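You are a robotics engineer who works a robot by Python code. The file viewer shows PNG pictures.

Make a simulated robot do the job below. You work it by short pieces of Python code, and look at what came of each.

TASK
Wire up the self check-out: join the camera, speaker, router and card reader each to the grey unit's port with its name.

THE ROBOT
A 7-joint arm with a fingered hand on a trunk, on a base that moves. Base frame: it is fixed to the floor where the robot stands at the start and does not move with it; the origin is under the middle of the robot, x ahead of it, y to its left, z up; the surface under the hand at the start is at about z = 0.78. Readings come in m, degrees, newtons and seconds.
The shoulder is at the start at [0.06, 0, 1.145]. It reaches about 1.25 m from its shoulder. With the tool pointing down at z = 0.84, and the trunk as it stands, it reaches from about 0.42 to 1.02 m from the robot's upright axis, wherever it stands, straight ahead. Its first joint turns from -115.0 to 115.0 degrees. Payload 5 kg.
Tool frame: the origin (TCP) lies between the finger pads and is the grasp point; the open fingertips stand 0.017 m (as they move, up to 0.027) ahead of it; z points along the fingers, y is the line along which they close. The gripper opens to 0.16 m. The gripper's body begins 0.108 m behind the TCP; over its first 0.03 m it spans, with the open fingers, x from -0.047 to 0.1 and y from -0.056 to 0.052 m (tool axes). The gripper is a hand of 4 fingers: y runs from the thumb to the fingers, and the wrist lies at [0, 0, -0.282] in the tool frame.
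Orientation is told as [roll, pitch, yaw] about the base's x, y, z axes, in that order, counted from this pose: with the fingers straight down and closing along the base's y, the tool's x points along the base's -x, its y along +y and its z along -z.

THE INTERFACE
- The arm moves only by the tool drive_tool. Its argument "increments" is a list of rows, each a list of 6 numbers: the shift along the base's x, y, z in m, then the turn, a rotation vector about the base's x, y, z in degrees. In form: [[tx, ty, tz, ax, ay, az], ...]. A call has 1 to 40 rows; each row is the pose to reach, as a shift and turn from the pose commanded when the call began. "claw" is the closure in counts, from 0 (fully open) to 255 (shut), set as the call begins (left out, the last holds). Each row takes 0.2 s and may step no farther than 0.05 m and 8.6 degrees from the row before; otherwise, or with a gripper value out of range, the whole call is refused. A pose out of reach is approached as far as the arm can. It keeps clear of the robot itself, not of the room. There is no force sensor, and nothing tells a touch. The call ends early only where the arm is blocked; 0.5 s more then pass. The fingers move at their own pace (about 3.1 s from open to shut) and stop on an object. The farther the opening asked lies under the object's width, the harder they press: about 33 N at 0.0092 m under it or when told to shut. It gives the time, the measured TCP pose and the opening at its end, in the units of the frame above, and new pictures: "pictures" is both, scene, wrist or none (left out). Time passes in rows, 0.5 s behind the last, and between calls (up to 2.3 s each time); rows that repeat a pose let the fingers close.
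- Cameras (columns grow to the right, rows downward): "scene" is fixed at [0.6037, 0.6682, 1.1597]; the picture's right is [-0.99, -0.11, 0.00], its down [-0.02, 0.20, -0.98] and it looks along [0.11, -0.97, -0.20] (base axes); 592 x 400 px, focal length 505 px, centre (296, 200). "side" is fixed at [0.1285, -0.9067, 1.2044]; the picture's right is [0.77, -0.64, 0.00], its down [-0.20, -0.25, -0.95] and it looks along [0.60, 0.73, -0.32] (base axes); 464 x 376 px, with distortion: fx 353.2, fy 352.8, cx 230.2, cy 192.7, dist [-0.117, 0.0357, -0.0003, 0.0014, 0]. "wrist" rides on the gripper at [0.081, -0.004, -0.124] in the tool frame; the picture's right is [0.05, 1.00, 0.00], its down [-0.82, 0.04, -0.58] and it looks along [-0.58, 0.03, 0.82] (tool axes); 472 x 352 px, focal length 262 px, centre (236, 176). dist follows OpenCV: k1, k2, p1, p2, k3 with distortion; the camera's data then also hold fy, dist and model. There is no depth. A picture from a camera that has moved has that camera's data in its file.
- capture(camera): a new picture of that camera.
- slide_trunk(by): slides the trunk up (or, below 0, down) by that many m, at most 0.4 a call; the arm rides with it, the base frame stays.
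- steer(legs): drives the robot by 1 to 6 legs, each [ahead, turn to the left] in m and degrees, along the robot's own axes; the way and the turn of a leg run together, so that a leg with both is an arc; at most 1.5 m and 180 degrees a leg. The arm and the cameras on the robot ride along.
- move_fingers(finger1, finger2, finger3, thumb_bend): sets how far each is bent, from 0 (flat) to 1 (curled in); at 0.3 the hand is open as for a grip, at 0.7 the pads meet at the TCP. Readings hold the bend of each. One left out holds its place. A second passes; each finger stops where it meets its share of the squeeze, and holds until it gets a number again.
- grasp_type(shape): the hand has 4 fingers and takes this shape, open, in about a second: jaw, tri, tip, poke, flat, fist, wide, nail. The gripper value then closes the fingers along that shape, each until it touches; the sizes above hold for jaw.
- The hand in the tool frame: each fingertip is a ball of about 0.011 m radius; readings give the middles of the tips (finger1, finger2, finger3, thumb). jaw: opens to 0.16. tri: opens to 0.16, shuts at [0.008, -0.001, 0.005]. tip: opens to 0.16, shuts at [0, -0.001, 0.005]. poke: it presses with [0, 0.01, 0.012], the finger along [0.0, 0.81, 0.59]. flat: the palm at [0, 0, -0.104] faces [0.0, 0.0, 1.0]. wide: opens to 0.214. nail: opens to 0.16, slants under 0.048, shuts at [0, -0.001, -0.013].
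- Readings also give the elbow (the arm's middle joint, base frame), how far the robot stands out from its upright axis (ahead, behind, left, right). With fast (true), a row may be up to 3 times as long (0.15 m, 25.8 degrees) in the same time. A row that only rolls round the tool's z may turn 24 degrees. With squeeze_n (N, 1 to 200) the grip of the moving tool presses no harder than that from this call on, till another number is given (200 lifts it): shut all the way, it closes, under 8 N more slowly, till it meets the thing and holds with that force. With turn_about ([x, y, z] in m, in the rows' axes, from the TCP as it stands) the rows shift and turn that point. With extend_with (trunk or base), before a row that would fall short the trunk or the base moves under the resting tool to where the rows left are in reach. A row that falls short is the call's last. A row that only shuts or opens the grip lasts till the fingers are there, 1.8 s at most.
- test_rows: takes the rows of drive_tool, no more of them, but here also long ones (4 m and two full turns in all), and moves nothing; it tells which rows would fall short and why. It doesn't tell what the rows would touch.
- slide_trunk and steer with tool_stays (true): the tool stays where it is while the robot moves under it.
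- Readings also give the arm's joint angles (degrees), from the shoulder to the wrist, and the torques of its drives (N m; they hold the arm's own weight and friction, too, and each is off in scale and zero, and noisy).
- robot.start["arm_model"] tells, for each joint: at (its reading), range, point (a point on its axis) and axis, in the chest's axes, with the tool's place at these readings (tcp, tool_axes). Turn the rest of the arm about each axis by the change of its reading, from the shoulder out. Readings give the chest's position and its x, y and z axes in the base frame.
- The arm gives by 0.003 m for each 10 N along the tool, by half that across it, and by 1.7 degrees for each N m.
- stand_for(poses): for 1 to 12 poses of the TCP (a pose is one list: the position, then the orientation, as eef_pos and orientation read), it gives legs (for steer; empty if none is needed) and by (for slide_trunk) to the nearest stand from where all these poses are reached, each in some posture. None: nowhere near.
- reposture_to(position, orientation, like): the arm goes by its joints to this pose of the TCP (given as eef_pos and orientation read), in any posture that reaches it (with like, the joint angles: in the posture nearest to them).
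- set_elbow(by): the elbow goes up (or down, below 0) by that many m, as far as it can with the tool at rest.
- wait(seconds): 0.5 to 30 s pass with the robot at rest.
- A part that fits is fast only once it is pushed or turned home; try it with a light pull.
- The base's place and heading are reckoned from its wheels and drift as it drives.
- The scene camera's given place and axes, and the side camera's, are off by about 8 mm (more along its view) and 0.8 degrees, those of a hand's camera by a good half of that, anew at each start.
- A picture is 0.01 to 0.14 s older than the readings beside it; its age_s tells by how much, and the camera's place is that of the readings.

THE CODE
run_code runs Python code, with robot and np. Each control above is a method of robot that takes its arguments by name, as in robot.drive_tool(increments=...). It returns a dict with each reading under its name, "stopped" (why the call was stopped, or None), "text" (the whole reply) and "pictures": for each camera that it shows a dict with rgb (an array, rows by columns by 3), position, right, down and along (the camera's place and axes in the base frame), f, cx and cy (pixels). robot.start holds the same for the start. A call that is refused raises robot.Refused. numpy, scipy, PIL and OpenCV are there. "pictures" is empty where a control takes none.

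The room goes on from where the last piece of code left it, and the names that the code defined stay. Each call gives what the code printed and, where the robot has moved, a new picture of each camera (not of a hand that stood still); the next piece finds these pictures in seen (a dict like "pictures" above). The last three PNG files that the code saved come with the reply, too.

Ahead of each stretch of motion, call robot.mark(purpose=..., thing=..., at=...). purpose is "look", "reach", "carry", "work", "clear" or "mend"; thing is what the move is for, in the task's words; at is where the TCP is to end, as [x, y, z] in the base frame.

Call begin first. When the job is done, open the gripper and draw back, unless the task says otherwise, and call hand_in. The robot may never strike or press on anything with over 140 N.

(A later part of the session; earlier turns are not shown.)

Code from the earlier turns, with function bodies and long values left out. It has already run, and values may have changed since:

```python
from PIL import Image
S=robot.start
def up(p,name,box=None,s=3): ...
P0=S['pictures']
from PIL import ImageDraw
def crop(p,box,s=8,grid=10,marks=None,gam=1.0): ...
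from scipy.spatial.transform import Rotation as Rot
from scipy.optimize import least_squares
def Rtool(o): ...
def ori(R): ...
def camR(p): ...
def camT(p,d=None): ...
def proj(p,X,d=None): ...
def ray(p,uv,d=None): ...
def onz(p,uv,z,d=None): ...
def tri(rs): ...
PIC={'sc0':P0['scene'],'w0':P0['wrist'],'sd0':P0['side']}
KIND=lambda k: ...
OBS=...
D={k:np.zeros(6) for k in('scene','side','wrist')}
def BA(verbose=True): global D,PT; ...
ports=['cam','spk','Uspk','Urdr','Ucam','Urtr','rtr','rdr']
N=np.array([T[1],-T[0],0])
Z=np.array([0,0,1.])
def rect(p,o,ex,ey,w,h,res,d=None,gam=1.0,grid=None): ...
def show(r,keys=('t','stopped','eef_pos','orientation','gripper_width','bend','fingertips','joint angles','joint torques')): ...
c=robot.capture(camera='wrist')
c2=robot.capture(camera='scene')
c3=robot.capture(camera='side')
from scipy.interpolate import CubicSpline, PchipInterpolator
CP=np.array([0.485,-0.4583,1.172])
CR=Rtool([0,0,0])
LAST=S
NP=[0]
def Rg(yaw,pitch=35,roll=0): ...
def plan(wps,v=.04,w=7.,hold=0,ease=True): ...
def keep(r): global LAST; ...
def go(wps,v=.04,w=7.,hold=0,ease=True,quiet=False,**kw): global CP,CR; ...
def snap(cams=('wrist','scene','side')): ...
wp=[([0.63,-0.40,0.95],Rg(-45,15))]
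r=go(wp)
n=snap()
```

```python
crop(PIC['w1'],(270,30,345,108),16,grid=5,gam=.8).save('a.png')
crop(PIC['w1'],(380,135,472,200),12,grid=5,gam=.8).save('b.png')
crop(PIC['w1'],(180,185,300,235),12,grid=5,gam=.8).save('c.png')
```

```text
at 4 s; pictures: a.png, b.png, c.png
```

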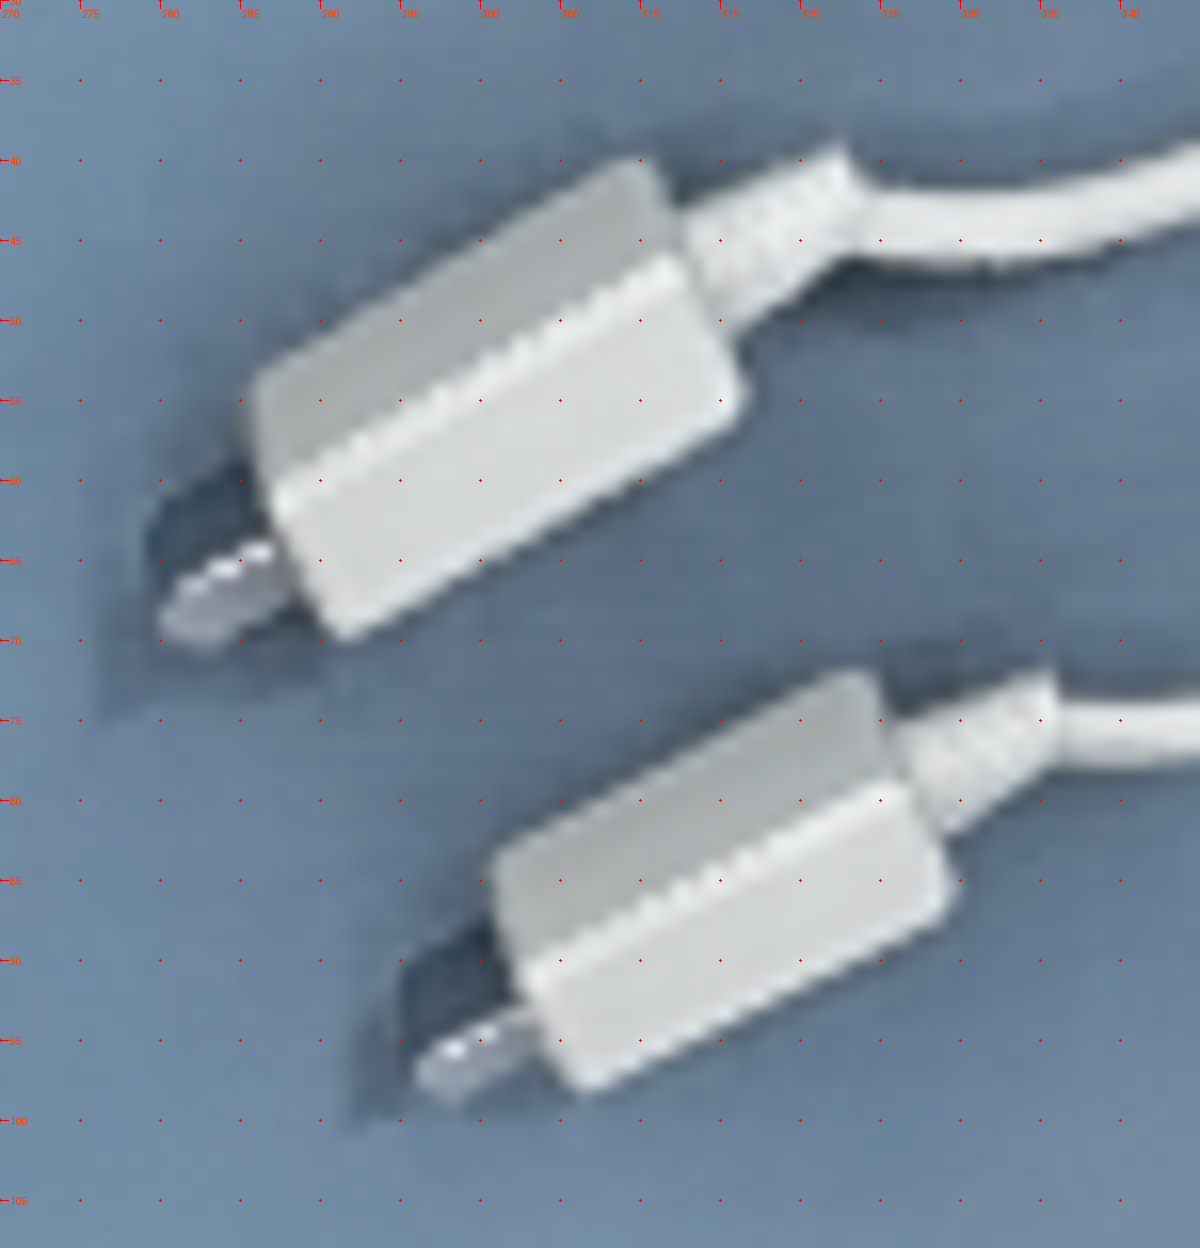

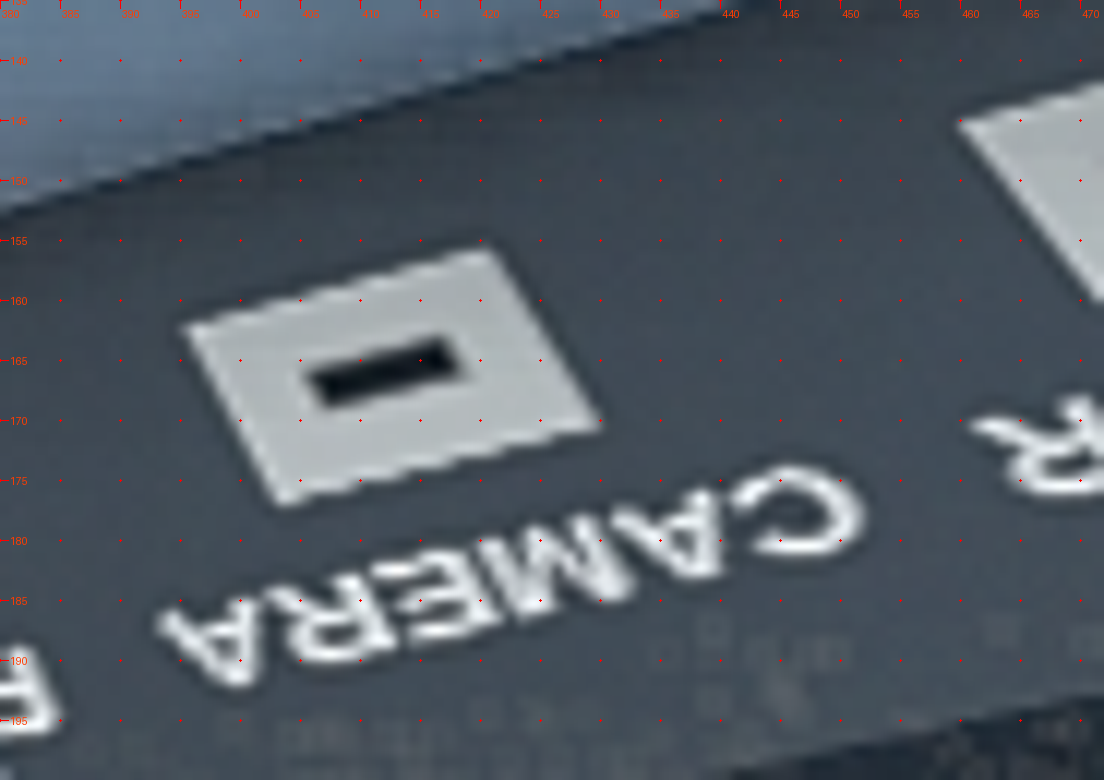

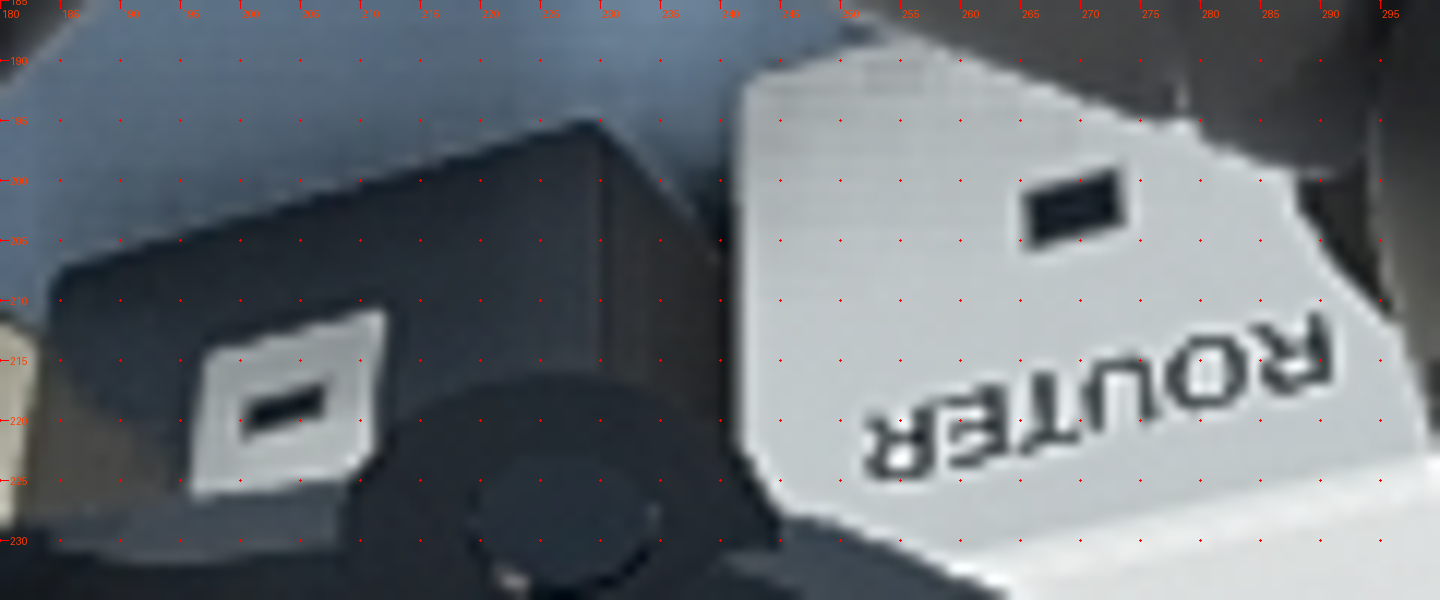

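```python
OBS['w1']=dict(Ucam=(412.1,166.0),rtr=(269.5,202.4),rdr=(203.6,219.3),w2=(301.0,54.8),w1=(315.2,85.0))
E={}
TOFF=dict(zip(ports,[.3517,.2324,.11,.03667,-.03667,-.11,-.2324,-.3517]))
def dd(k): return D[KIND(k)]+E.get(k,0)
def BA(verbose=True):
    global D,PT,E
    names=sorted({n for o in OBS.values() for n in o if sum(n in q for q in OBS.values())>1})
    X0=[tri([ray(PIC[k],o[n],D[KIND(k)]) for k,o in OBS.items() if n in o]) for n in names]
    sg={'scene':np.r_[.005,.005,.01,[np.radians(.6)]*3],'side':np.r_[.005,.005,.01,[np.radians(.6)]*3],'wrist':np.r_[.003,.003,.004,[np.radians(.3)]*3]}
    ks=list(D);ws=[k for k in OBS if KIND(k)=='wrist'];o1=18+6*len(ws);se=np.r_[[.0005]*3,[np.radians(.08)]*3]
    def f(x):
        d={k:x[6*i:6*i+6] for i,k in enumerate(ks)};e={k:x[18+6*i:24+6*i] for i,k in enumerate(ws)};X=dict(zip(names,x[o1:].reshape(-1,3)))
        r=[d[k]/sg[k] for k in ks]+[e[k]/se for k in ws]
        Q=np.array([X[n] for n in ports]);r.append((Q[:,2]-Q[:,2].mean())/.0002)
        t=Q[0]-Q[-1];t/=np.linalg.norm(t);r.append((Q-Q.mean(0))@np.array([t[1],-t[0],0])/.0003)
        for k,o in OBS.items():
            ns=[n for n in o if n in X]
            if ns:r.append(((proj(PIC[k],np.array([X[n] for n in ns]),d[KIND(k)]+e.get(k,0))-np.array([o[n] for n in ns]))/.25).ravel())
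        return np.concatenate(r)
    s=least_squares(f,np.r_[np.concatenate([D[k] for k in ks]),np.zeros(6*len(ws)),np.ravel(X0)],loss='soft_l1',f_scale=1.5,x_scale=.01)
    D={k:s.x[6*i:6*i+6] for i,k in enumerate(ks)};PT=dict(zip(names,s.x[o1:].reshape(-1,3)));E={k:s.x[18+6*i:24+6*i] for i,k in enumerate(ws)}
    for k in ks:print(k,D[k][:3],np.degrees(D[k][3:]))
    if verbose:
        for k in ws:print(k,np.round(E[k][:3]*1e3,1),np.round(np.degrees(E[k][3:]),2))
        for n in names:
            if verbose is True or n in verbose:print(n,PT[n],' '.join('%s:%.1f,%.1f'%(k,*(proj(PIC[k],PT[n],dd(k))-o[n])) for k,o in OBS.items() if n in o))
BA(ports+['w1','w2','g1','g2','k1','y1'])
def Rz(a): return Rot.from_euler('z',a,degrees=True).as_matrix()
ZT=0.782
def fitbox(k,pts,c0,yaw0):
    def f(x):
        c=np.r_[x[:2],ZT+x[5]/2]
        X=np.array([c+Rz(x[2])@(np.array(s)*x[3:6]/2) for s in pts])
        return (proj(PIC[k],X,dd(k))-np.array(list(pts.values()))).ravel()
    s=least_squares(f,np.r_[c0[:2],yaw0,.027,.012,.018],x_scale=[.01,.01,10,.01,.01,.01]);print(s.x,np.round(s.fun,1));return s.x
fitbox('w1',{(1,1,1):(291.3,70.7),(-1,1,1):(317.3,55.3),(-1,-1,-1):(310,39.1),(1,-1,-1):(285.4,53.6),(1,-1,1):(286.8,61.2),(-1,-1,1):(312,45.5)},PT['w2'],-95)
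fitbox('w1',{(1,1,1):(306.2,99),(-1,1,1):(330.3,86),(-1,-1,-1):(324.2,71),(1,-1,-1):(300.4,83.5),(1,-1,1):(302.2,90.7),(-1,-1,1):(326.3,78.2)},PT['w1'],-95)
for k,uv in (('sc0',(45.2,384.3)),('sc0',(97.9,350.3)),('sc0',(109,343.6)),('sc0',(160.5,310)),('sc0',(241.8,257.5)),('w1',(380,152.8)),('w1',(440,135.3))):
    c,v=ray(PIC[k],uv,dd(k));print(k,c+v*((PT['Ucam']-c)@N)/(v@N))
```

```text
scene [-0.0031  0.0012  0.0034] [-0.5365  0.5012  0.6706]
side [ 0.0037 -0.001  -0.0034] [0.3059 0.1444 1.1542]
wrist [ 0.0004 -0.0026 -0.005 ] [0.7202 0.2726 0.0182]
w0 [-0.1 -0.1  0. ] [ 0.02 -0.   -0.04]
w1 [ 0.1  0.  -0.1] [0.01 0.02 0.04]
Ucam [ 0.8811 -0.3209  0.8168] sc0:0.1,-0.0 w0:0.1,0.1 sd0:-0.0,0.1 w1:0.0,0.1
Urdr [ 0.9015 -0.2504  0.8169] sc0:0.1,0.1 w0:-0.0,0.2 sd0:-0.1,0.1
Urtr [ 0.8607 -0.3915  0.8169] sc0:-0.1,-0.0 w0:-0.0,-0.0 sd0:-0.1,0.1
Uspk [ 0.9218 -0.1798  0.8169] sc0:-0.0,0.1 w0:-0.1,-0.0 sd0:0.1,-0.2
cam [0.9894 0.0533 0.8169] sc0:0.0,0.0 sd0:0.0,-0.1
g1 [ 0.4567 -0.5025  0.786 ] sc0:0.0,-0.1 w0:0.1,0.0 sd0:0.0,0.1
g2 [ 0.4957 -0.5074  0.7852] sc0:0.1,0.2 w0:-0.1,-0.0 sd0:0.0,-0.2
k1 [ 0.6012 -0.3172  0.7871] sc0:0.1,-0.0 w0:0.1,0.1 sd0:0.1,0.1
rdr [ 0.7933 -0.6245  0.8169] sc0:-0.1,-0.0 w0:-0.0,-0.1 sd0:-0.0,-0.1 w1:-0.0,-0.1
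rtr [ 0.8265 -0.5097  0.8169] sc0:-0.1,0.1 w0:-0.1,0.1 sd0:-0.0,0.1 w1:0.0,0.0
spk [ 0.9562 -0.0614  0.8169] sc0:0.0,-0.0 sd0:-0.1,-0.1
w1 [ 0.7134 -0.3621  0.7874] sc0:0.2,-0.0 w0:0.2,0.0 sd0:0.3,0.1 w1:0.0,-0.0
w2 [ 0.6742 -0.3563  0.7877] sc0:0.0,0.1 w0:0.1,-0.1 sd0:0.3,-0.2 w1:-0.0,-0.0
y1 [ 0.5972 -0.176   0.7885] sc0:0.0,0.0 sd0:0.0,-0.0
[  0.6731  -0.3563 -97.6671   0.0265   0.0114   0.015 ] [ 0.4 -0.4 -0.3  0.3 -0.2 -0.3 -0.4  0.5 -0.1 -0.1  0.5  0.1]
[  0.712   -0.362  -98.0798   0.0269   0.0114   0.0144] [ 0.1 -0.4  0.   0.3 -0.4 -0.  -0.2  0.2  0.   0.1  0.4 -0.2]
sc0 [1.0023 0.1018 0.7816]
sc0 [0.9759 0.0097 0.7816]
sc0 [ 0.9695 -0.0127  0.7809]
sc0 [ 0.934  -0.1363  0.7815]
sc0 [ 0.8497 -0.4305  0.7817]
w1 [ 0.8737 -0.3468  0.7805]
w1 [ 0.8941 -0.2758  0.7795]
at 4 s; pictures: none, as the robot has not moved
```

```python
robot.mark(purpose='reach',thing='white cable plug for the camera',at=[0.727,-0.358,0.797])
r=go([([0.722,-0.325,0.85],Rg(-98))]);n=snap()
up(PIC['w%d'%n],'a.png',None,3)
```

```text
{'t': 6.2, 'stopped': None, 'eef_pos': [0.7236, -0.3244, 0.8503], 'orientation': [-0.1, -34.8, -97.9], 'gripper_width': 0.0415, 'bend': [1.0, 0.6, 1.0, 0.61], 'fingertips': [[0.0297, -0.0256, -0.0525], [-0.0005, 0.0304, 0.0072], [-0.0298, -0.0253, -0.0532], [-0.0006, -0.0221, -0.0045]], 'joint angles': [-10.0, 55.3, -33.9, 95.8, -13.8, 33.3, 8.8], 'joint torques': [-0.08, -45.08, -16.15, -10.93, -0.67, -0.31, -0.4]}
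rows 10 err mm [1.6 0.6 0.3] deg [0.21 0.05 0.04]
snap 2
at 6 s; pictures: scene, wrist, side, a.png
```

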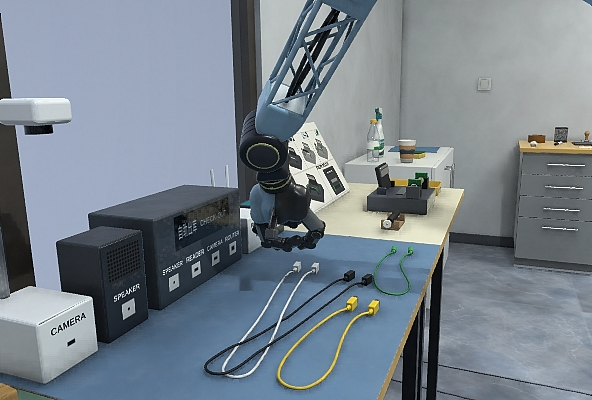

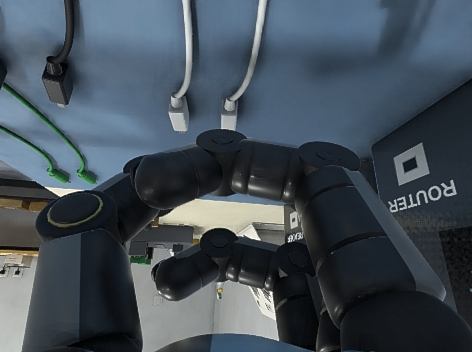

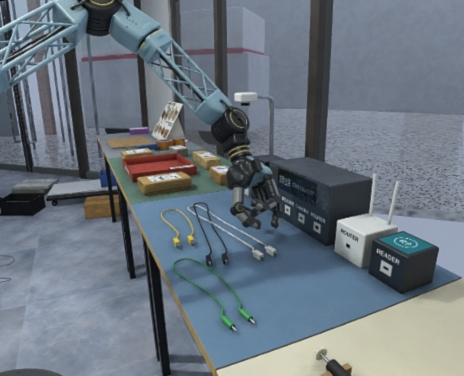

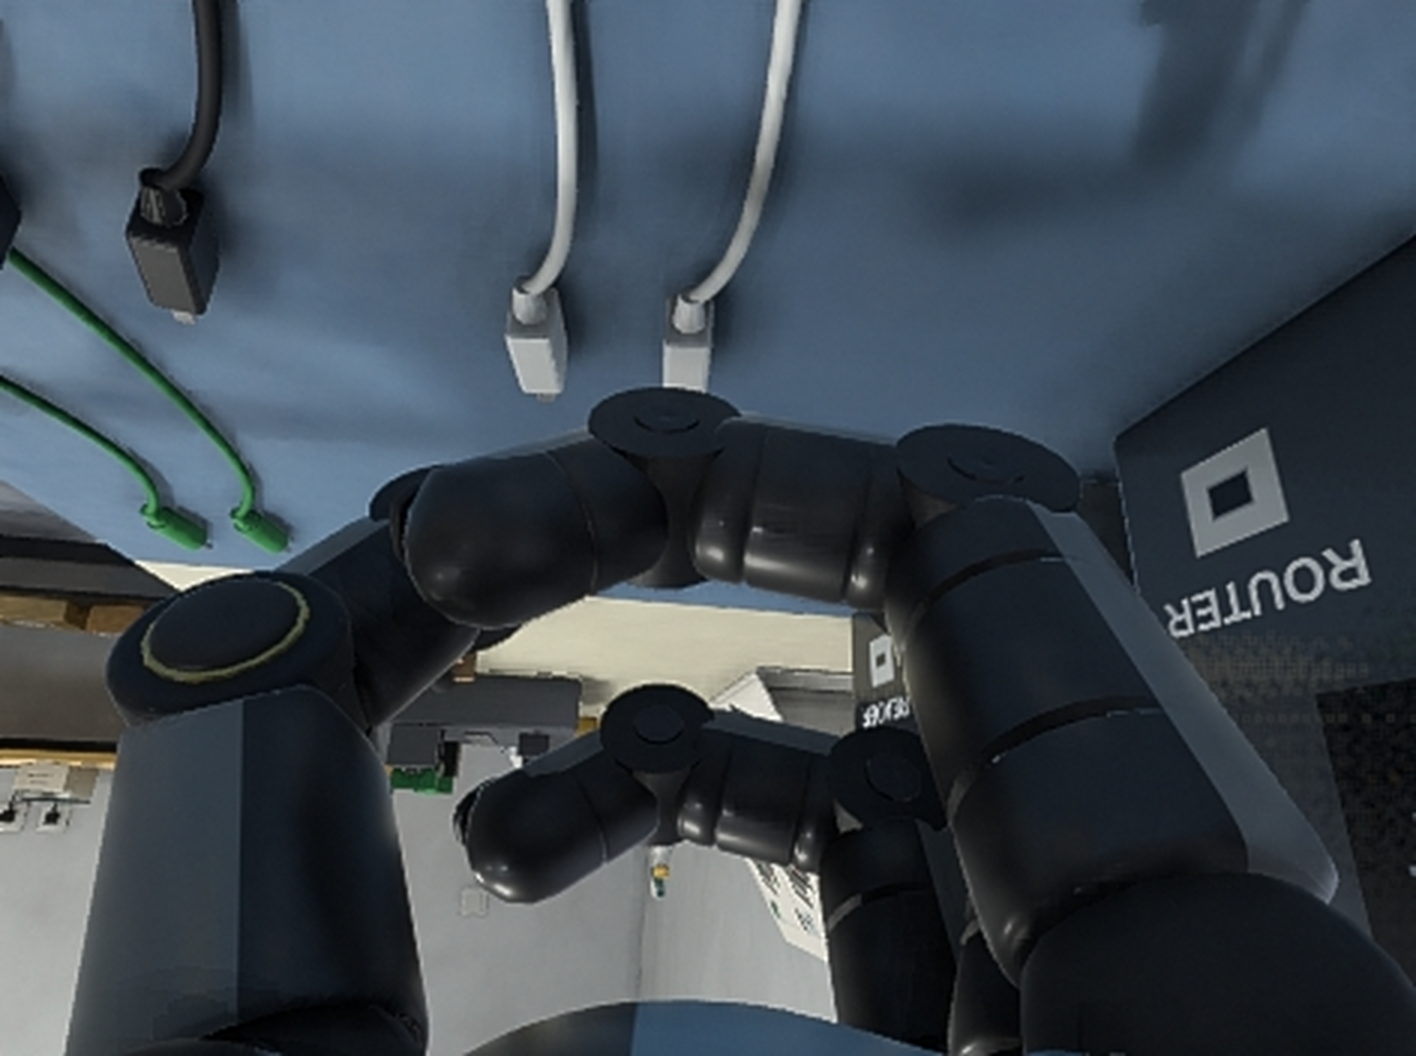

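```python
r=robot.move_fingers(finger1=0.0);show(r)
r=robot.wait(seconds=3);show(r);keep(r);n=snap()
up(PIC['w%d'%n],'a.png',None,3)
```

```text
{'t': 7.6, 'stopped': None, 'eef_pos': [0.7235, -0.3243, 0.8499], 'orientation': [-0.2, -34.8, -97.8], 'gripper_width': 0.0278, 'bend': [0.76, 0.6, 1.0, 0.61], 'fingertips': [[0.0302, 0.0068, -0.0131], [-0.0005, 0.0304, 0.0072], [-0.0298, -0.0253, -0.0532], [-0.0006, -0.0221, -0.0045]], 'joint angles': [-10.1, 55.2, -33.9, 95.9, -13.8, 33.2, 8.7], 'joint torques': [0.55, -44.84, -16.17, -10.62, -0.64, -0.37, -0.47]}
{'t': 10.6, 'stopped': None, 'eef_pos': [0.7235, -0.3242, 0.8499], 'orientation': [-0.2, -34.8, -97.8], 'gripper_width': 0.1336, 'bend': [0.13, 0.6, 1.0, 0.6], 'fingertips': [[0.0296, 0.1135, -0.0075], [-0.0005, 0.0304, 0.0072], [-0.0298, -0.0253, -0.0532], [0.0, -0.0329, 0.0045]], 'joint angles': [-10.1, 55.2, -33.9, 95.9, -13.8, 33.2, 8.7], 'joint torques': [0.67, -44.15, -15.44, -10.48, -0.65, -0.3, -0.54]}
snap 3
at 11 s; pictures: scene, wrist, side, a.png
```

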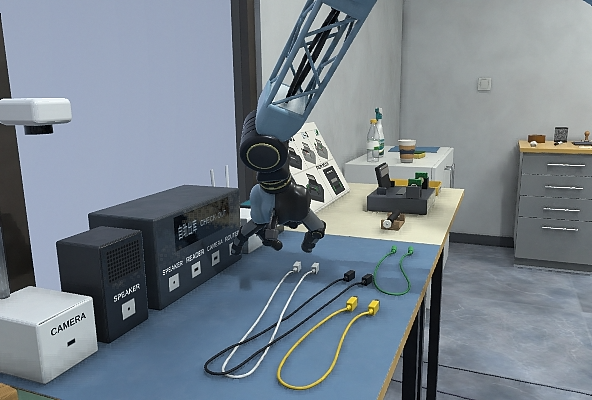

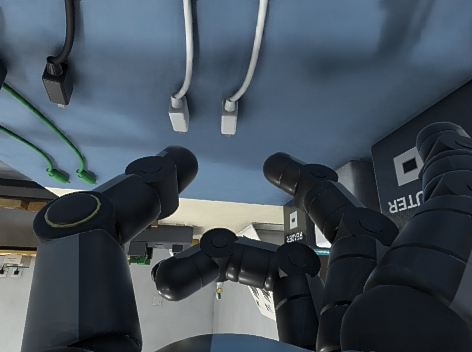

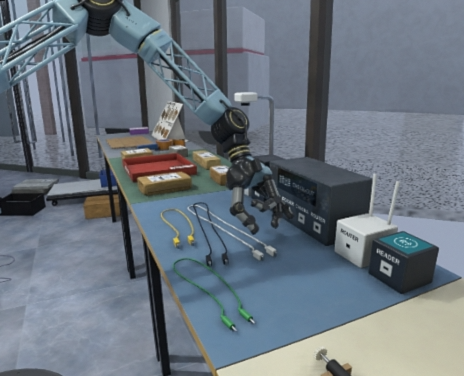

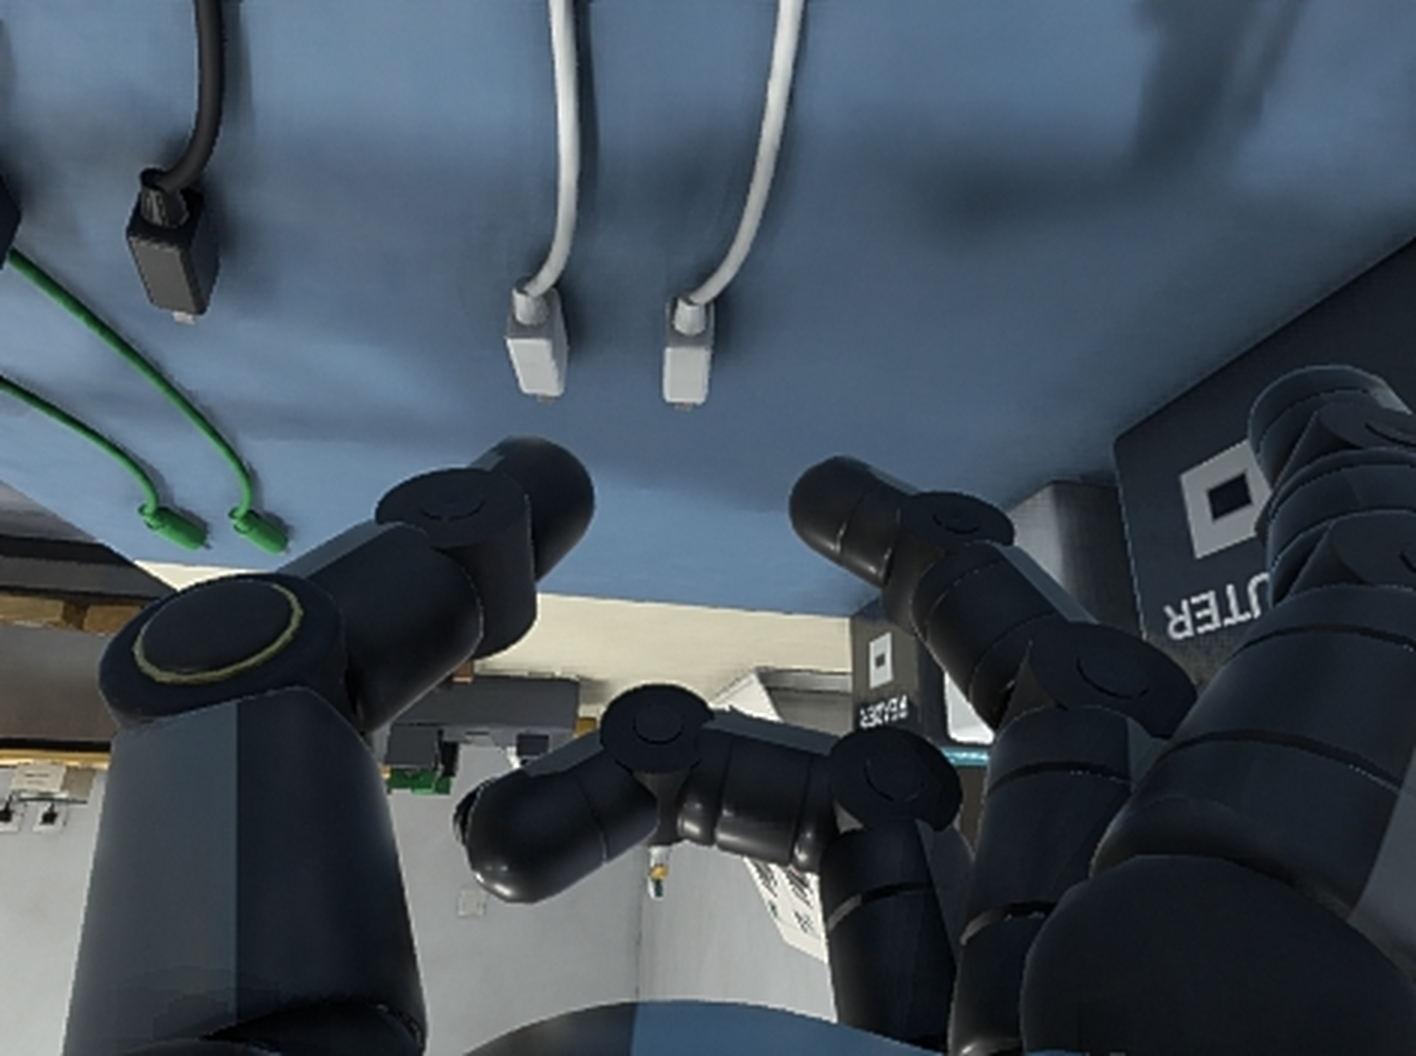

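```python
crop(PIC['w3'],(160,88,250,142),16,grid=5,gam=.7).save('a.png')
a=crop(PIC['w2'],(385,135,440,192),12,grid=5,gam=.8);b=crop(PIC['w3'],(280,200,310,240),16,grid=5,gam=.8)
def side(*ims):
    o=Image.new('RGB',(sum(i.width for i in ims),max(i.height for i in ims)));x=0
    for i in ims:o.paste(i,(x,0));x+=i.width
    return o
side(a,b).save('b.png')
side(crop(PIC['w3'],(35,50,105,190),8,grid=5,gam=.6),crop(PIC['w3'],(150,135,300,200),6,grid=5,gam=.6)).save('c.png')
```

```text
at 11 s; pictures: a.png, b.png, c.png
```

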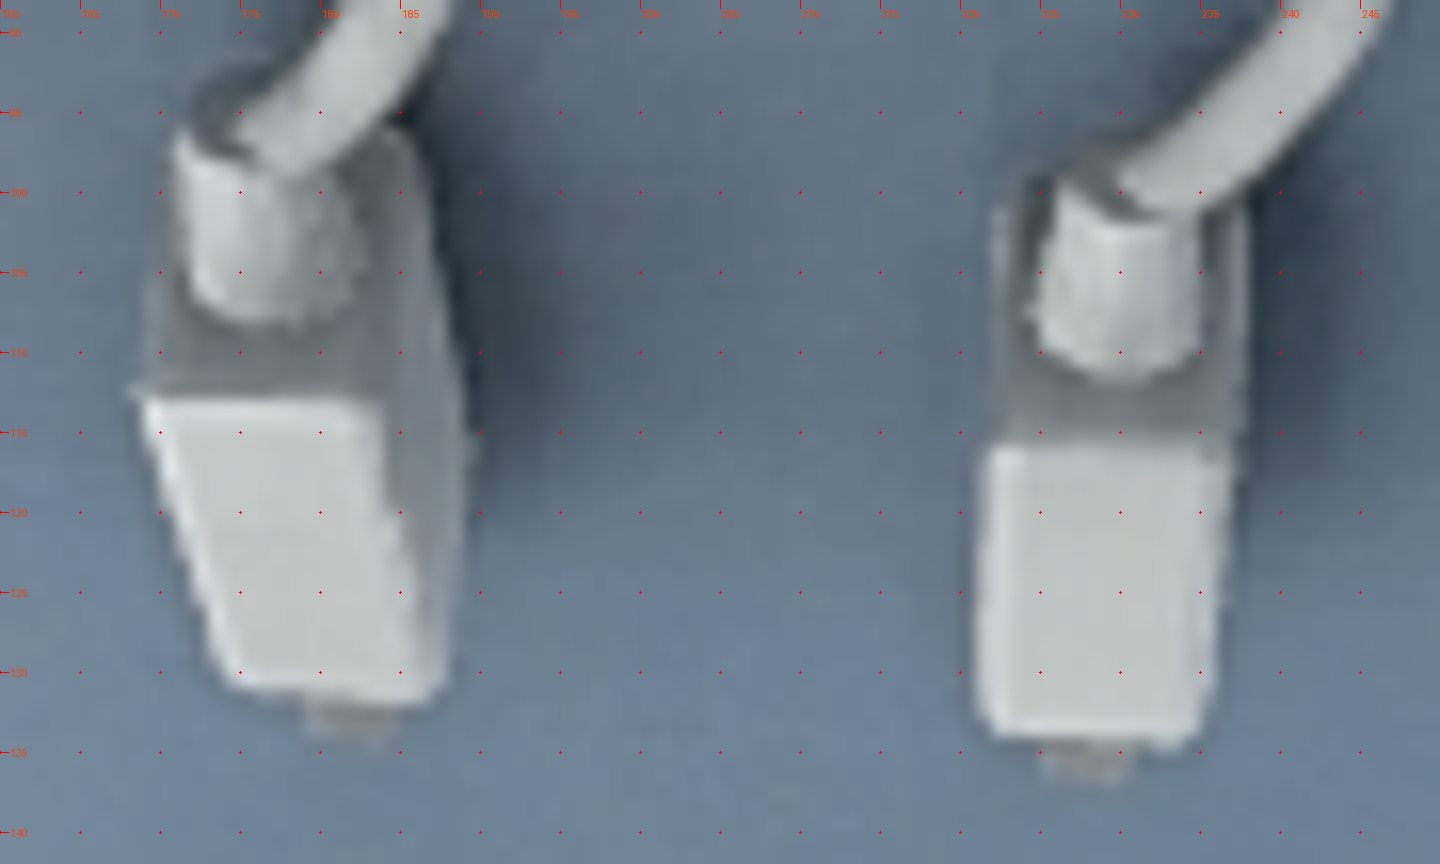

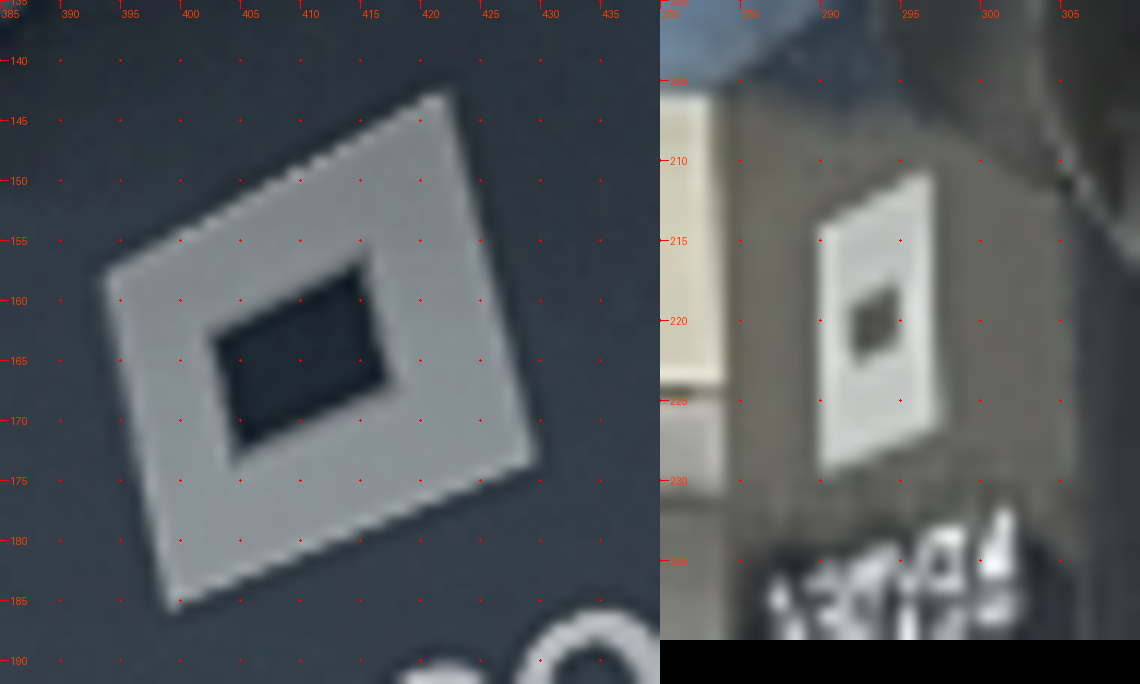

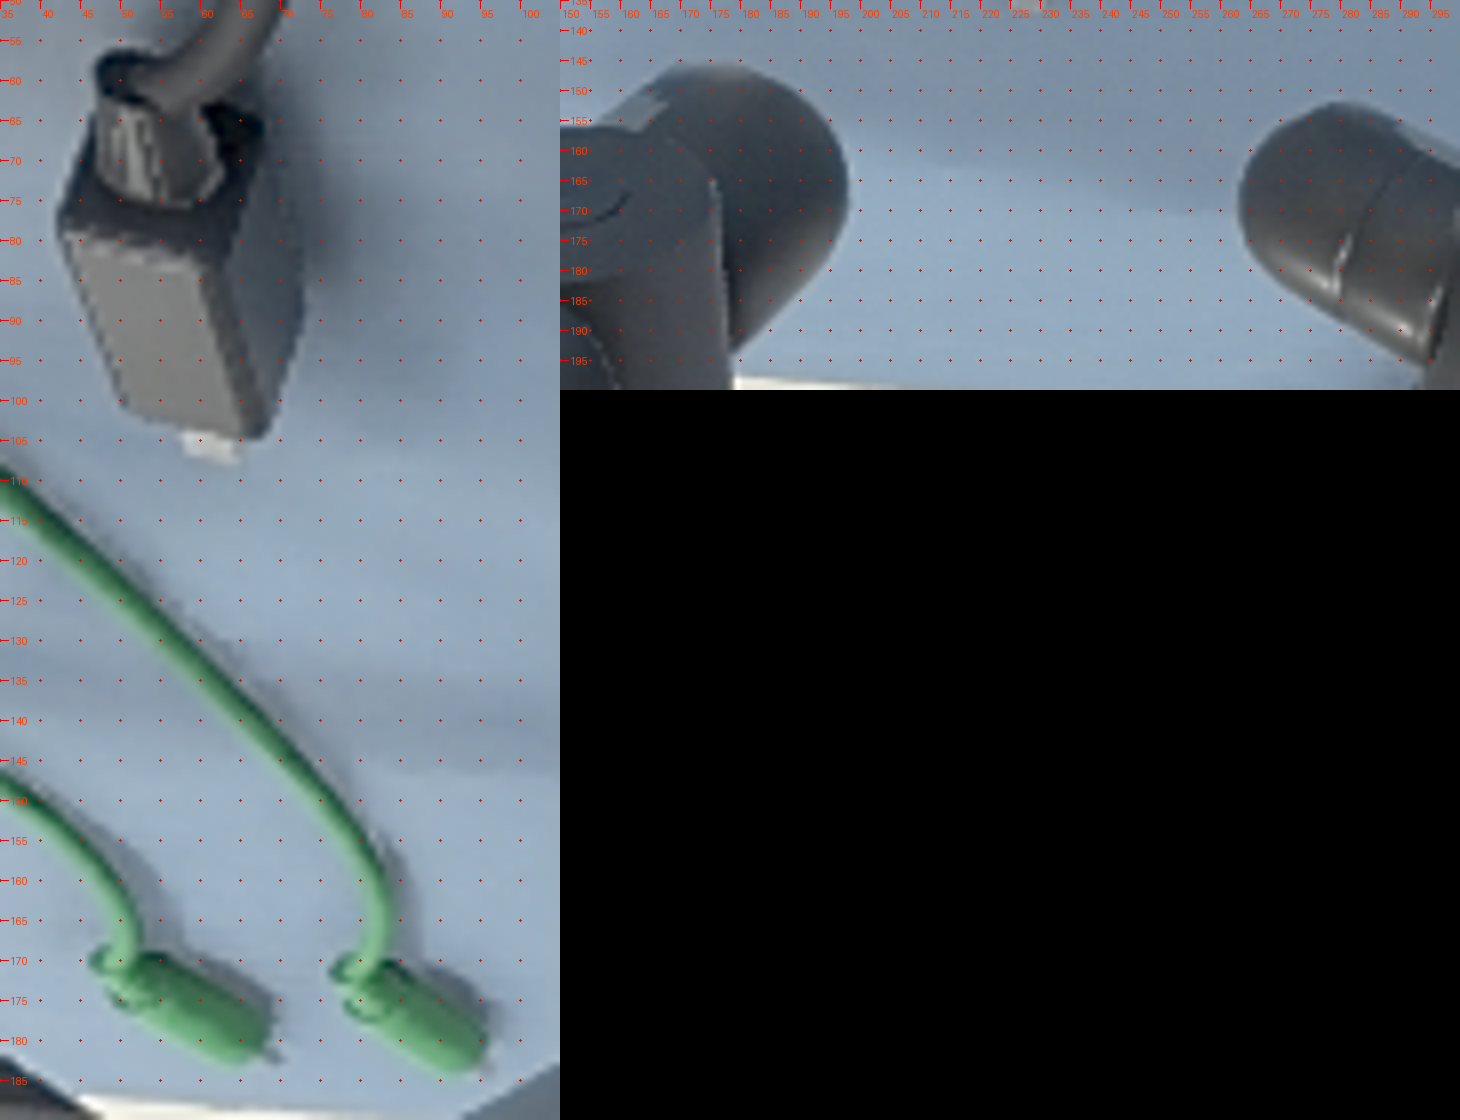

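```python
OBS['w2']=dict(Urtr=(409.9,164.9),rdr=(293.4,220.3))
OBS['w3']=dict(rdr=(293.4,220.3),w2f=(181,131.4),w2r=(176.3,112.8),w1f=(228.3,134.2),w1r=(229.3,115.7),g1=(59.5,176.3),g2=(87.5,177.3),g1t=(70.3,183),k1=(58,84),w1=(229.2,117),w2=(178.8,114))
OBS['w1'].update(w2f=(289.1,65.9),w2r=(314.5,50.4),w1f=(304.3,94.8),w1r=(328.2,82.1),g2=(55,18.5),g2t=(41.5,35.5))
def toolT(p):
    """tool pose that belongs to a wrist picture"""
    R,c=camT(p);Rt=R@RC.T;return Rt,c-Rt@PC
Rt0=Rtool(S['orientation']);R_,c_=camT(P0['wrist']);RC=Rt0.T@R_;PC=Rt0.T@(c_-np.array(S['eef_pos']))
Rt0=Rtool(LAST['orientation']);R_,c_=camT(PIC['w3']);print(RC,PC,'\n',Rt0.T@R_,Rt0.T@(c_-np.array(LAST['eef_pos'])))
RC=(Rot.from_matrix([RC,Rt0.T@R_]).mean()).as_matrix();PC=(PC+Rt0.T@(c_-np.array(LAST['eef_pos'])))/2
WT=dict(position=PC,right=RC[:,0],down=RC[:,1],along=RC[:,2],f=261.6,cx=236,cy=176)
TIPS=[((-0.0003,0.0304,0.0072),(279.5,168.3)),((-0.0003,-0.0329,0.0045),(177,166.5)),((-0.030,-0.0253,-0.0532),(170,283.3)),((0.030,-0.0256,-0.0525),(158.3,186.7))]
def BA(verbose=True):
    global D,PT,E
    names=sorted({n for o in OBS.values() for n in o if sum(n in q for q in OBS.values())>1})
    X0=[tri([ray(PIC[k],o[n],D[KIND(k)]) for k,o in OBS.items() if n in o]) for n in names]
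    sg={'scene':np.r_[.005,.005,.01,[np.radians(.6)]*3],'side':np.r_[.005,.005,.01,[np.radians(.6)]*3],'wrist':np.r_[.003,.003,.005,[np.radians(.4)]*3]}
    ks=list(D);ws=[k for k in OBS if KIND(k)=='wrist'];o1=18+6*len(ws);se=np.r_[[.0005]*3,[np.radians(.08)]*3]
    def f(x):
        d={k:x[6*i:6*i+6] for i,k in enumerate(ks)};e={k:x[18+6*i:24+6*i] for i,k in enumerate(ws)};X=dict(zip(names,x[o1:].reshape(-1,3)))
        r=[d[k]/sg[k] for k in ks]+[e[k]/se for k in ws]
        Q=np.array([X[n] for n in ports]);r.append((Q[:,2]-Q[:,2].mean())/.0002)
        t=Q[0]-Q[-1];t/=np.linalg.norm(t);r.append((Q-Q.mean(0))@np.array([t[1],-t[0],0])/.0003)
        zz=np.array([X[n][2] for n in('w1','w2','k1','k2')]);r.append((zz-zz.mean())/.0004)
        r.append(((proj(WT,np.array([a for a,b in TIPS]),d['wrist'])-np.array([b for a,b in TIPS]))/np.array([.8,1,1.5,2.5])[:,None]).ravel())
        for k,o in OBS.items():
            ns=[n for n in o if n in X]
            if ns:r.append(((proj(PIC[k],np.array([X[n] for n in ns]),d[KIND(k)]+e.get(k,0))-np.array([o[n] for n in ns]))/np.array([.2 if n in ports else .4 for n in ns])[:,None]).ravel())
        return np.concatenate(r)
    s=least_squares(f,np.r_[np.concatenate([D[k] for k in ks]),np.zeros(6*len(ws)),np.ravel(X0)],loss='soft_l1',f_scale=1.5,x_scale=.01)
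    D={k:s.x[6*i:6*i+6] for i,k in enumerate(ks)};PT=dict(zip(names,s.x[o1:].reshape(-1,3)));E={k:s.x[18+6*i:24+6*i] for i,k in enumerate(ws)}
    for k in ks:print(k,D[k][:3],np.degrees(D[k][3:]))
    print('tips',np.round(proj(WT,np.array([a for a,b in TIPS]),D['wrist'])-np.array([b for a,b in TIPS]),1).tolist())
    if verbose:
        print(' | '.join('%s %s'%(k,np.round(E[k][:3]*1e3,1)) for k in ws))
        for n in names:
            if verbose is True or n in verbose:print(n,PT[n],' '.join('%s:%.1f,%.1f'%(k,*(proj(PIC[k],PT[n],dd(k))-o[n])) for k,o in OBS.items() if n in o))
BA(ports+['w1','w2','g1','g2','k1','k2','y1','y2','w1f','w1r','w2f','w2r'])
for k,uv in (('sc0',(45.2,384.3)),('sc0',(160.5,310)),('sc0',(241.8,257.5)),('w1',(380,152.8)),('w1',(440,135.3))):
    c,v=ray(PIC[k],uv,dd(k));print(k,c+v*((PT['Ucam']-c)@N)/(v@N))
```

```text
[[ 0.0516 -0.8157 -0.5762]
 [ 0.9987  0.0412  0.031 ]
 [-0.0016 -0.577   0.8167]] [ 0.0815 -0.006  -0.1243] 
 [[ 0.0543 -0.8154 -0.5764]
 [ 0.9985  0.0441  0.0317]
 [-0.0004 -0.5773  0.8166]] [ 0.0803 -0.0057 -0.1245]
scene [-0.0025  0.0027  0.0032] [-0.3928  0.4446  1.0274]
side [ 0.001  -0.0013 -0.0021] [0.4079 0.2812 0.9396]
wrist [ 0.0047 -0.0021 -0.0066] [ 0.6007 -0.0045  0.0552]
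tips [[0.3, 0.5], [-0.8, 0.3], [4.5, -0.7], [2.2, -4.5]]
w0 [-0.2  0.   0.3] | w1 [-0.2  0.2 -0.2] | w2 [ 0.2 -0.4 -0.1] | w3 [-0.3  0.2 -0.2]
Ucam [ 0.882  -0.3199  0.8194] sc0:0.2,-0.0 w0:0.1,0.0 sd0:0.0,0.1 w1:0.1,0.1
Urdr [ 0.9024 -0.2495  0.8195] sc0:0.1,0.1 w0:0.0,0.1 sd0:-0.0,0.1
Urtr [ 0.8615 -0.3904  0.8195] sc0:-0.0,-0.1 w0:-0.1,-0.1 sd0:-0.1,0.1 w2:0.0,-0.0
Uspk [ 0.9227 -0.1791  0.8195] sc0:-0.0,0.0 w0:-0.0,-0.0 sd0:0.1,-0.1
cam [0.9903 0.0537 0.8195] sc0:0.0,0.0 sd0:0.0,-0.0
g1 [ 0.4581 -0.5006  0.7862] sc0:0.1,-0.1 w0:-0.0,0.4 sd0:0.1,0.3 w3:-0.2,0.0
g2 [ 0.4971 -0.5057  0.7859] sc0:0.1,0.1 w0:-0.2,0.3 sd0:0.1,-0.2 w1:-0.1,-0.3 w3:0.1,0.0
k1 [ 0.6024 -0.315   0.7884] sc0:0.2,-0.0 w0:0.3,0.0 sd0:-0.1,-0.0 w3:0.1,0.0
k2 [ 0.5678 -0.2948  0.7884] sc0:-0.0,0.0 w0:-0.3,0.1 sd0:-0.4,-0.4
rdr [ 0.794  -0.6233  0.8195] sc0:0.0,-0.1 w0:0.0,-0.1 sd0:0.0,-0.1 w1:-0.0,-0.1 w2:-0.0,-0.1 w3:0.1,0.0
rtr [ 0.8273 -0.5083  0.8195] sc0:-0.0,0.1 w0:-0.0,0.0 sd0:-0.1,0.0 w1:-0.0,0.0
spk [ 0.9571 -0.0609  0.8194] sc0:0.0,-0.0 sd0:-0.1,-0.0
w1 [ 0.7156 -0.3603  0.7885] sc0:-0.3,0.3 w0:0.2,0.2 sd0:0.4,0.1 w1:-0.0,-0.1 w3:-0.1,0.2
w1f [ 0.7135 -0.3741  0.7962] w1:0.0,0.1 w3:-0.1,-0.1
w1r [ 0.7175 -0.3475  0.7956] w1:0.0,0.2 w3:-0.1,-0.1
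w2 [ 0.676  -0.3542  0.7886] sc0:-0.2,0.4 w0:0.3,-0.1 sd0:0.3,-0.1 w1:-0.2,-0.5 w3:0.2,0.2
w2f [ 0.6744 -0.3681  0.7963] w1:-0.0,-0.1 w3:0.1,0.1
w2r [ 0.6784 -0.3417  0.7958] w1:0.0,0.4 w3:-0.2,-0.2
y1 [ 0.5987 -0.1743  0.7894] sc0:-0.0,-0.0 sd0:-0.0,0.0
y2 [ 0.5619 -0.1594  0.7896] sc0:-0.3,-0.1 w0:0.2,-0.4 sd0:0.2,0.1
sc0 [1.0031 0.1026 0.7845]
sc0 [ 0.9349 -0.1352  0.7844]
sc0 [ 0.8507 -0.4289  0.7845]
w1 [ 0.8745 -0.3458  0.7833]
w1 [ 0.8948 -0.2752  0.7823]
at 11 s; pictures: none, as the robot has not moved
```

```python
ZT=0.780
def ab(yaw): return np.array([np.cos(np.radians(yaw)),np.sin(np.radians(yaw)),0]),np.array([-np.sin(np.radians(yaw)),np.cos(np.radians(yaw)),0])
def tips(r=None):
    r=r or LAST;return np.array(r['eef_pos'])+np.array(r['fingertips'])@Rtool(r['orientation']).T
def fing(**k):
    r=robot.move_fingers(**k);keep(r);print(r['t'],r['gripper_width'],r['bend'],r['fingertips'],r['eef_pos'],r['orientation']);return r
robot.mark(purpose='reach',thing='white cable plug for the camera',at=[0.668,-0.350,0.80])
fing(finger2=0.63,thumb_bend=0.63)
c=np.array([0.6763,-0.3547,ZT]);yaw=-98.6;a,b=ab(yaw);R=Rg(yaw)
F2=np.array([0,0.0245,0.007])
r=go([(c+b*.0178+Z*.032-a*.002-R@F2,R)],v=.025);print(tips()-c);n=snap()
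up(PIC['w%d'%n],'a.png',(100,60,472,260),4)
```

```text
11.6 0.142 [0.0, 0.63, 1.0, 0.63] [[0.0308, 0.1258, -0.0162], [0.0001, 0.0252, 0.0069], [-0.0298, -0.0253, -0.0532], [0.0001, -0.0269, 0.0044]] [0.7235, -0.3242, 0.8499] [-0.2, -34.8, -97.8]
{'t': 12.9, 'stopped': None, 'eef_pos': [0.6707, -0.3479, 0.8191], 'orientation': [-0.2, -34.7, -98.6], 'gripper_width': 0.1421, 'bend': [0.0, 0.63, 1.0, 0.63], 'fingertips': [[0.0308, 0.1258, -0.0162], [0.0001, 0.0252, 0.0069], [-0.0298, -0.0253, -0.0532], [0.0001, -0.0269, 0.0044]], 'joint angles': [-9.3, 56.3, -35.2, 102.2, -14.2, 25.9, 9.8], 'joint torques': [0.99, -43.3, -15.69, -9.93, -0.39, -0.23, -0.31]}
rows 5 err mm [ 0.1 -0.1  1.4] deg [ 0.32  0.12 -0.11]
[[ 0.124   0.0219  0.0345]
 [ 0.0187 -0.0008  0.0333]
 [-0.0296  0.0163  0.0999]
 [-0.0326  0.0085  0.0355]]
snap 4
at 13 s; pictures: scene, wrist, side, a.png
```

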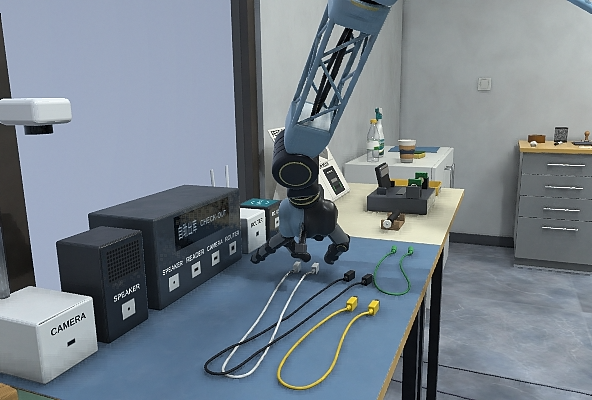

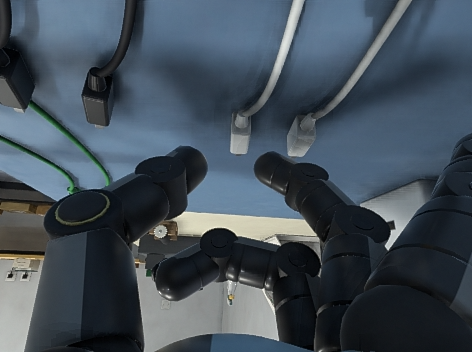

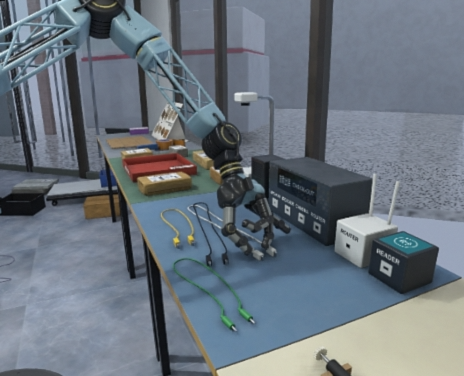

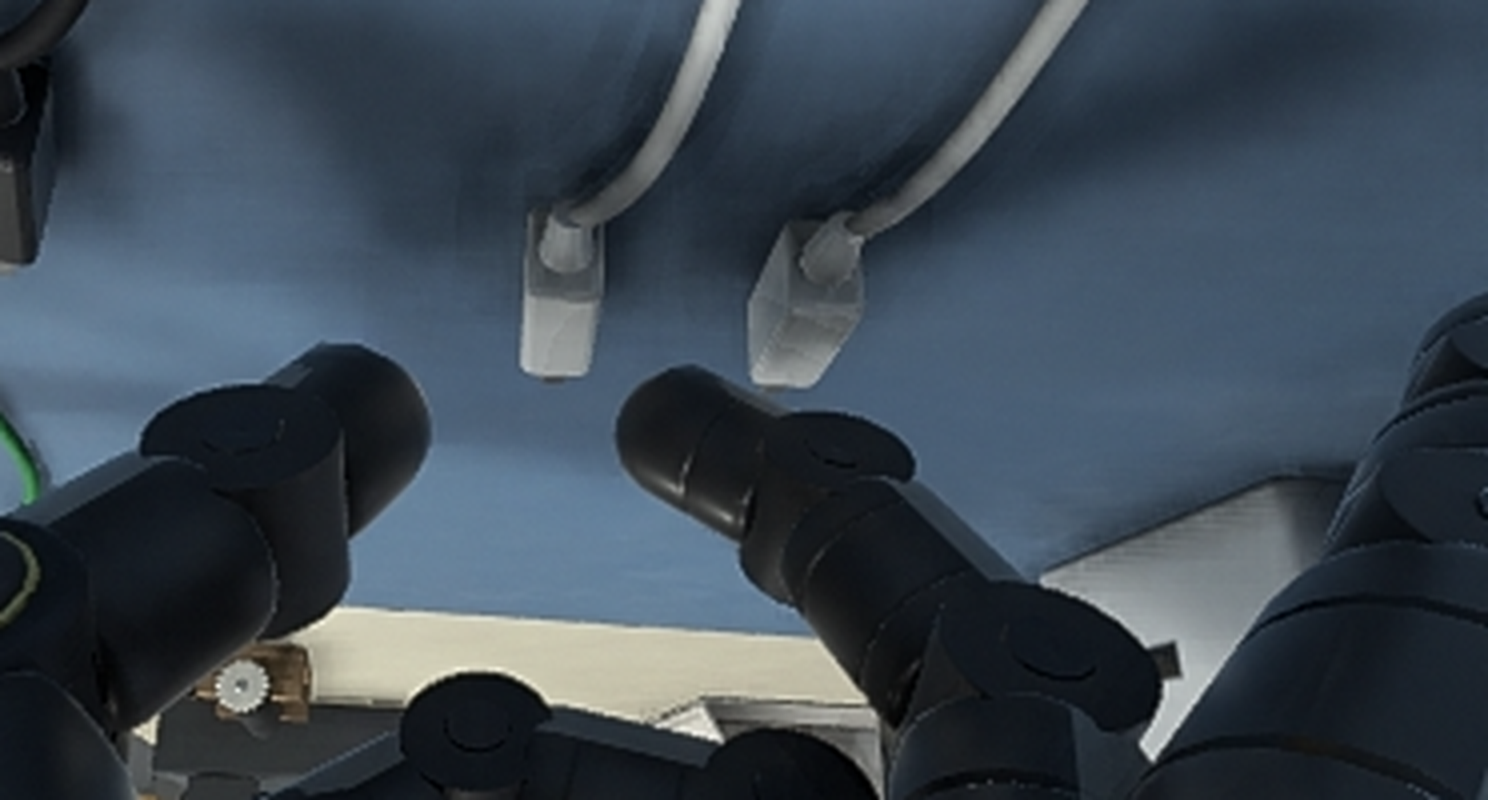

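```python
def boxedges(lo,hi):
    V=[np.array([x,y,z]) for x in(lo[0],hi[0]) for y in(lo[1],hi[1]) for z in(lo[2],hi[2])]
    return [(V[i],V[j]) for i in range(8) for j in range(i) if bin(i^j).count('1')==1]
def circ(x,r,n=16): 
    P=[np.array([x,r*np.cos(t),r*np.sin(t)]) for t in np.linspace(0,2*np.pi,n+1)];return list(zip(P[:-1],P[1:]))
DIM={'usb':(.027,.016,.0114,.009,.012,.0045),'eth':(.027,.017,.013,.012,.0117,.008),'jack':(.028,.012,.012,.014,.0035,.0035)}
def model(kind):
    L,W,H,l,w,h=DIM[kind]
    if kind=='jack': e=circ(-L/2,W/2)+circ(L/2,W/2)+circ(L/2+l,w/2,8)
    else: e=boxedges((-L/2,-W/2,-H/2),(L/2,W/2,H/2))+boxedges((L/2,-w/2,-h/2),(L/2+l,w/2,h/2))
    return e+circ(-L/2-.009,.0028,10)
def Rp(yaw,pitch=0,roll=0): return Rot.from_euler('xyz',[roll,pitch,yaw],degrees=True).as_matrix()
def over(k,items,box=None,s=10,half=(35,30),gam=.6,grid=5,pts=()):
    p=PIC[k];d=dd(k)
    if box is None:
        u=np.round(proj(p,items[0][1],d)).astype(int);box=(u[0]-half[0],u[1]-half[1],u[0]+half[0],u[1]+half[1])
    im=crop(p,box,s,grid,gam=gam,marks=[proj(p,q,d) for q in pts]);dr=ImageDraw.Draw(im)
    for kind,c,R in items:
        for A,B in model(kind):
            uv=(proj(p,np.array([c+R@A,c+R@B]),d)-box[:2])*s;dr.line([tuple(uv[0]),tuple(uv[1])],fill=(0,255,0))
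    return im
over('w4',[('usb',c+Z*.008,Rp(yaw,0,90)),('usb',np.array([.7156,-.3607,.788]),Rp(-98.5,0,90))],(215,100,325,190),12,pts=tips()[[1,3]]).save('a.png')
```

```text
at 13 s; pictures: a.png
```

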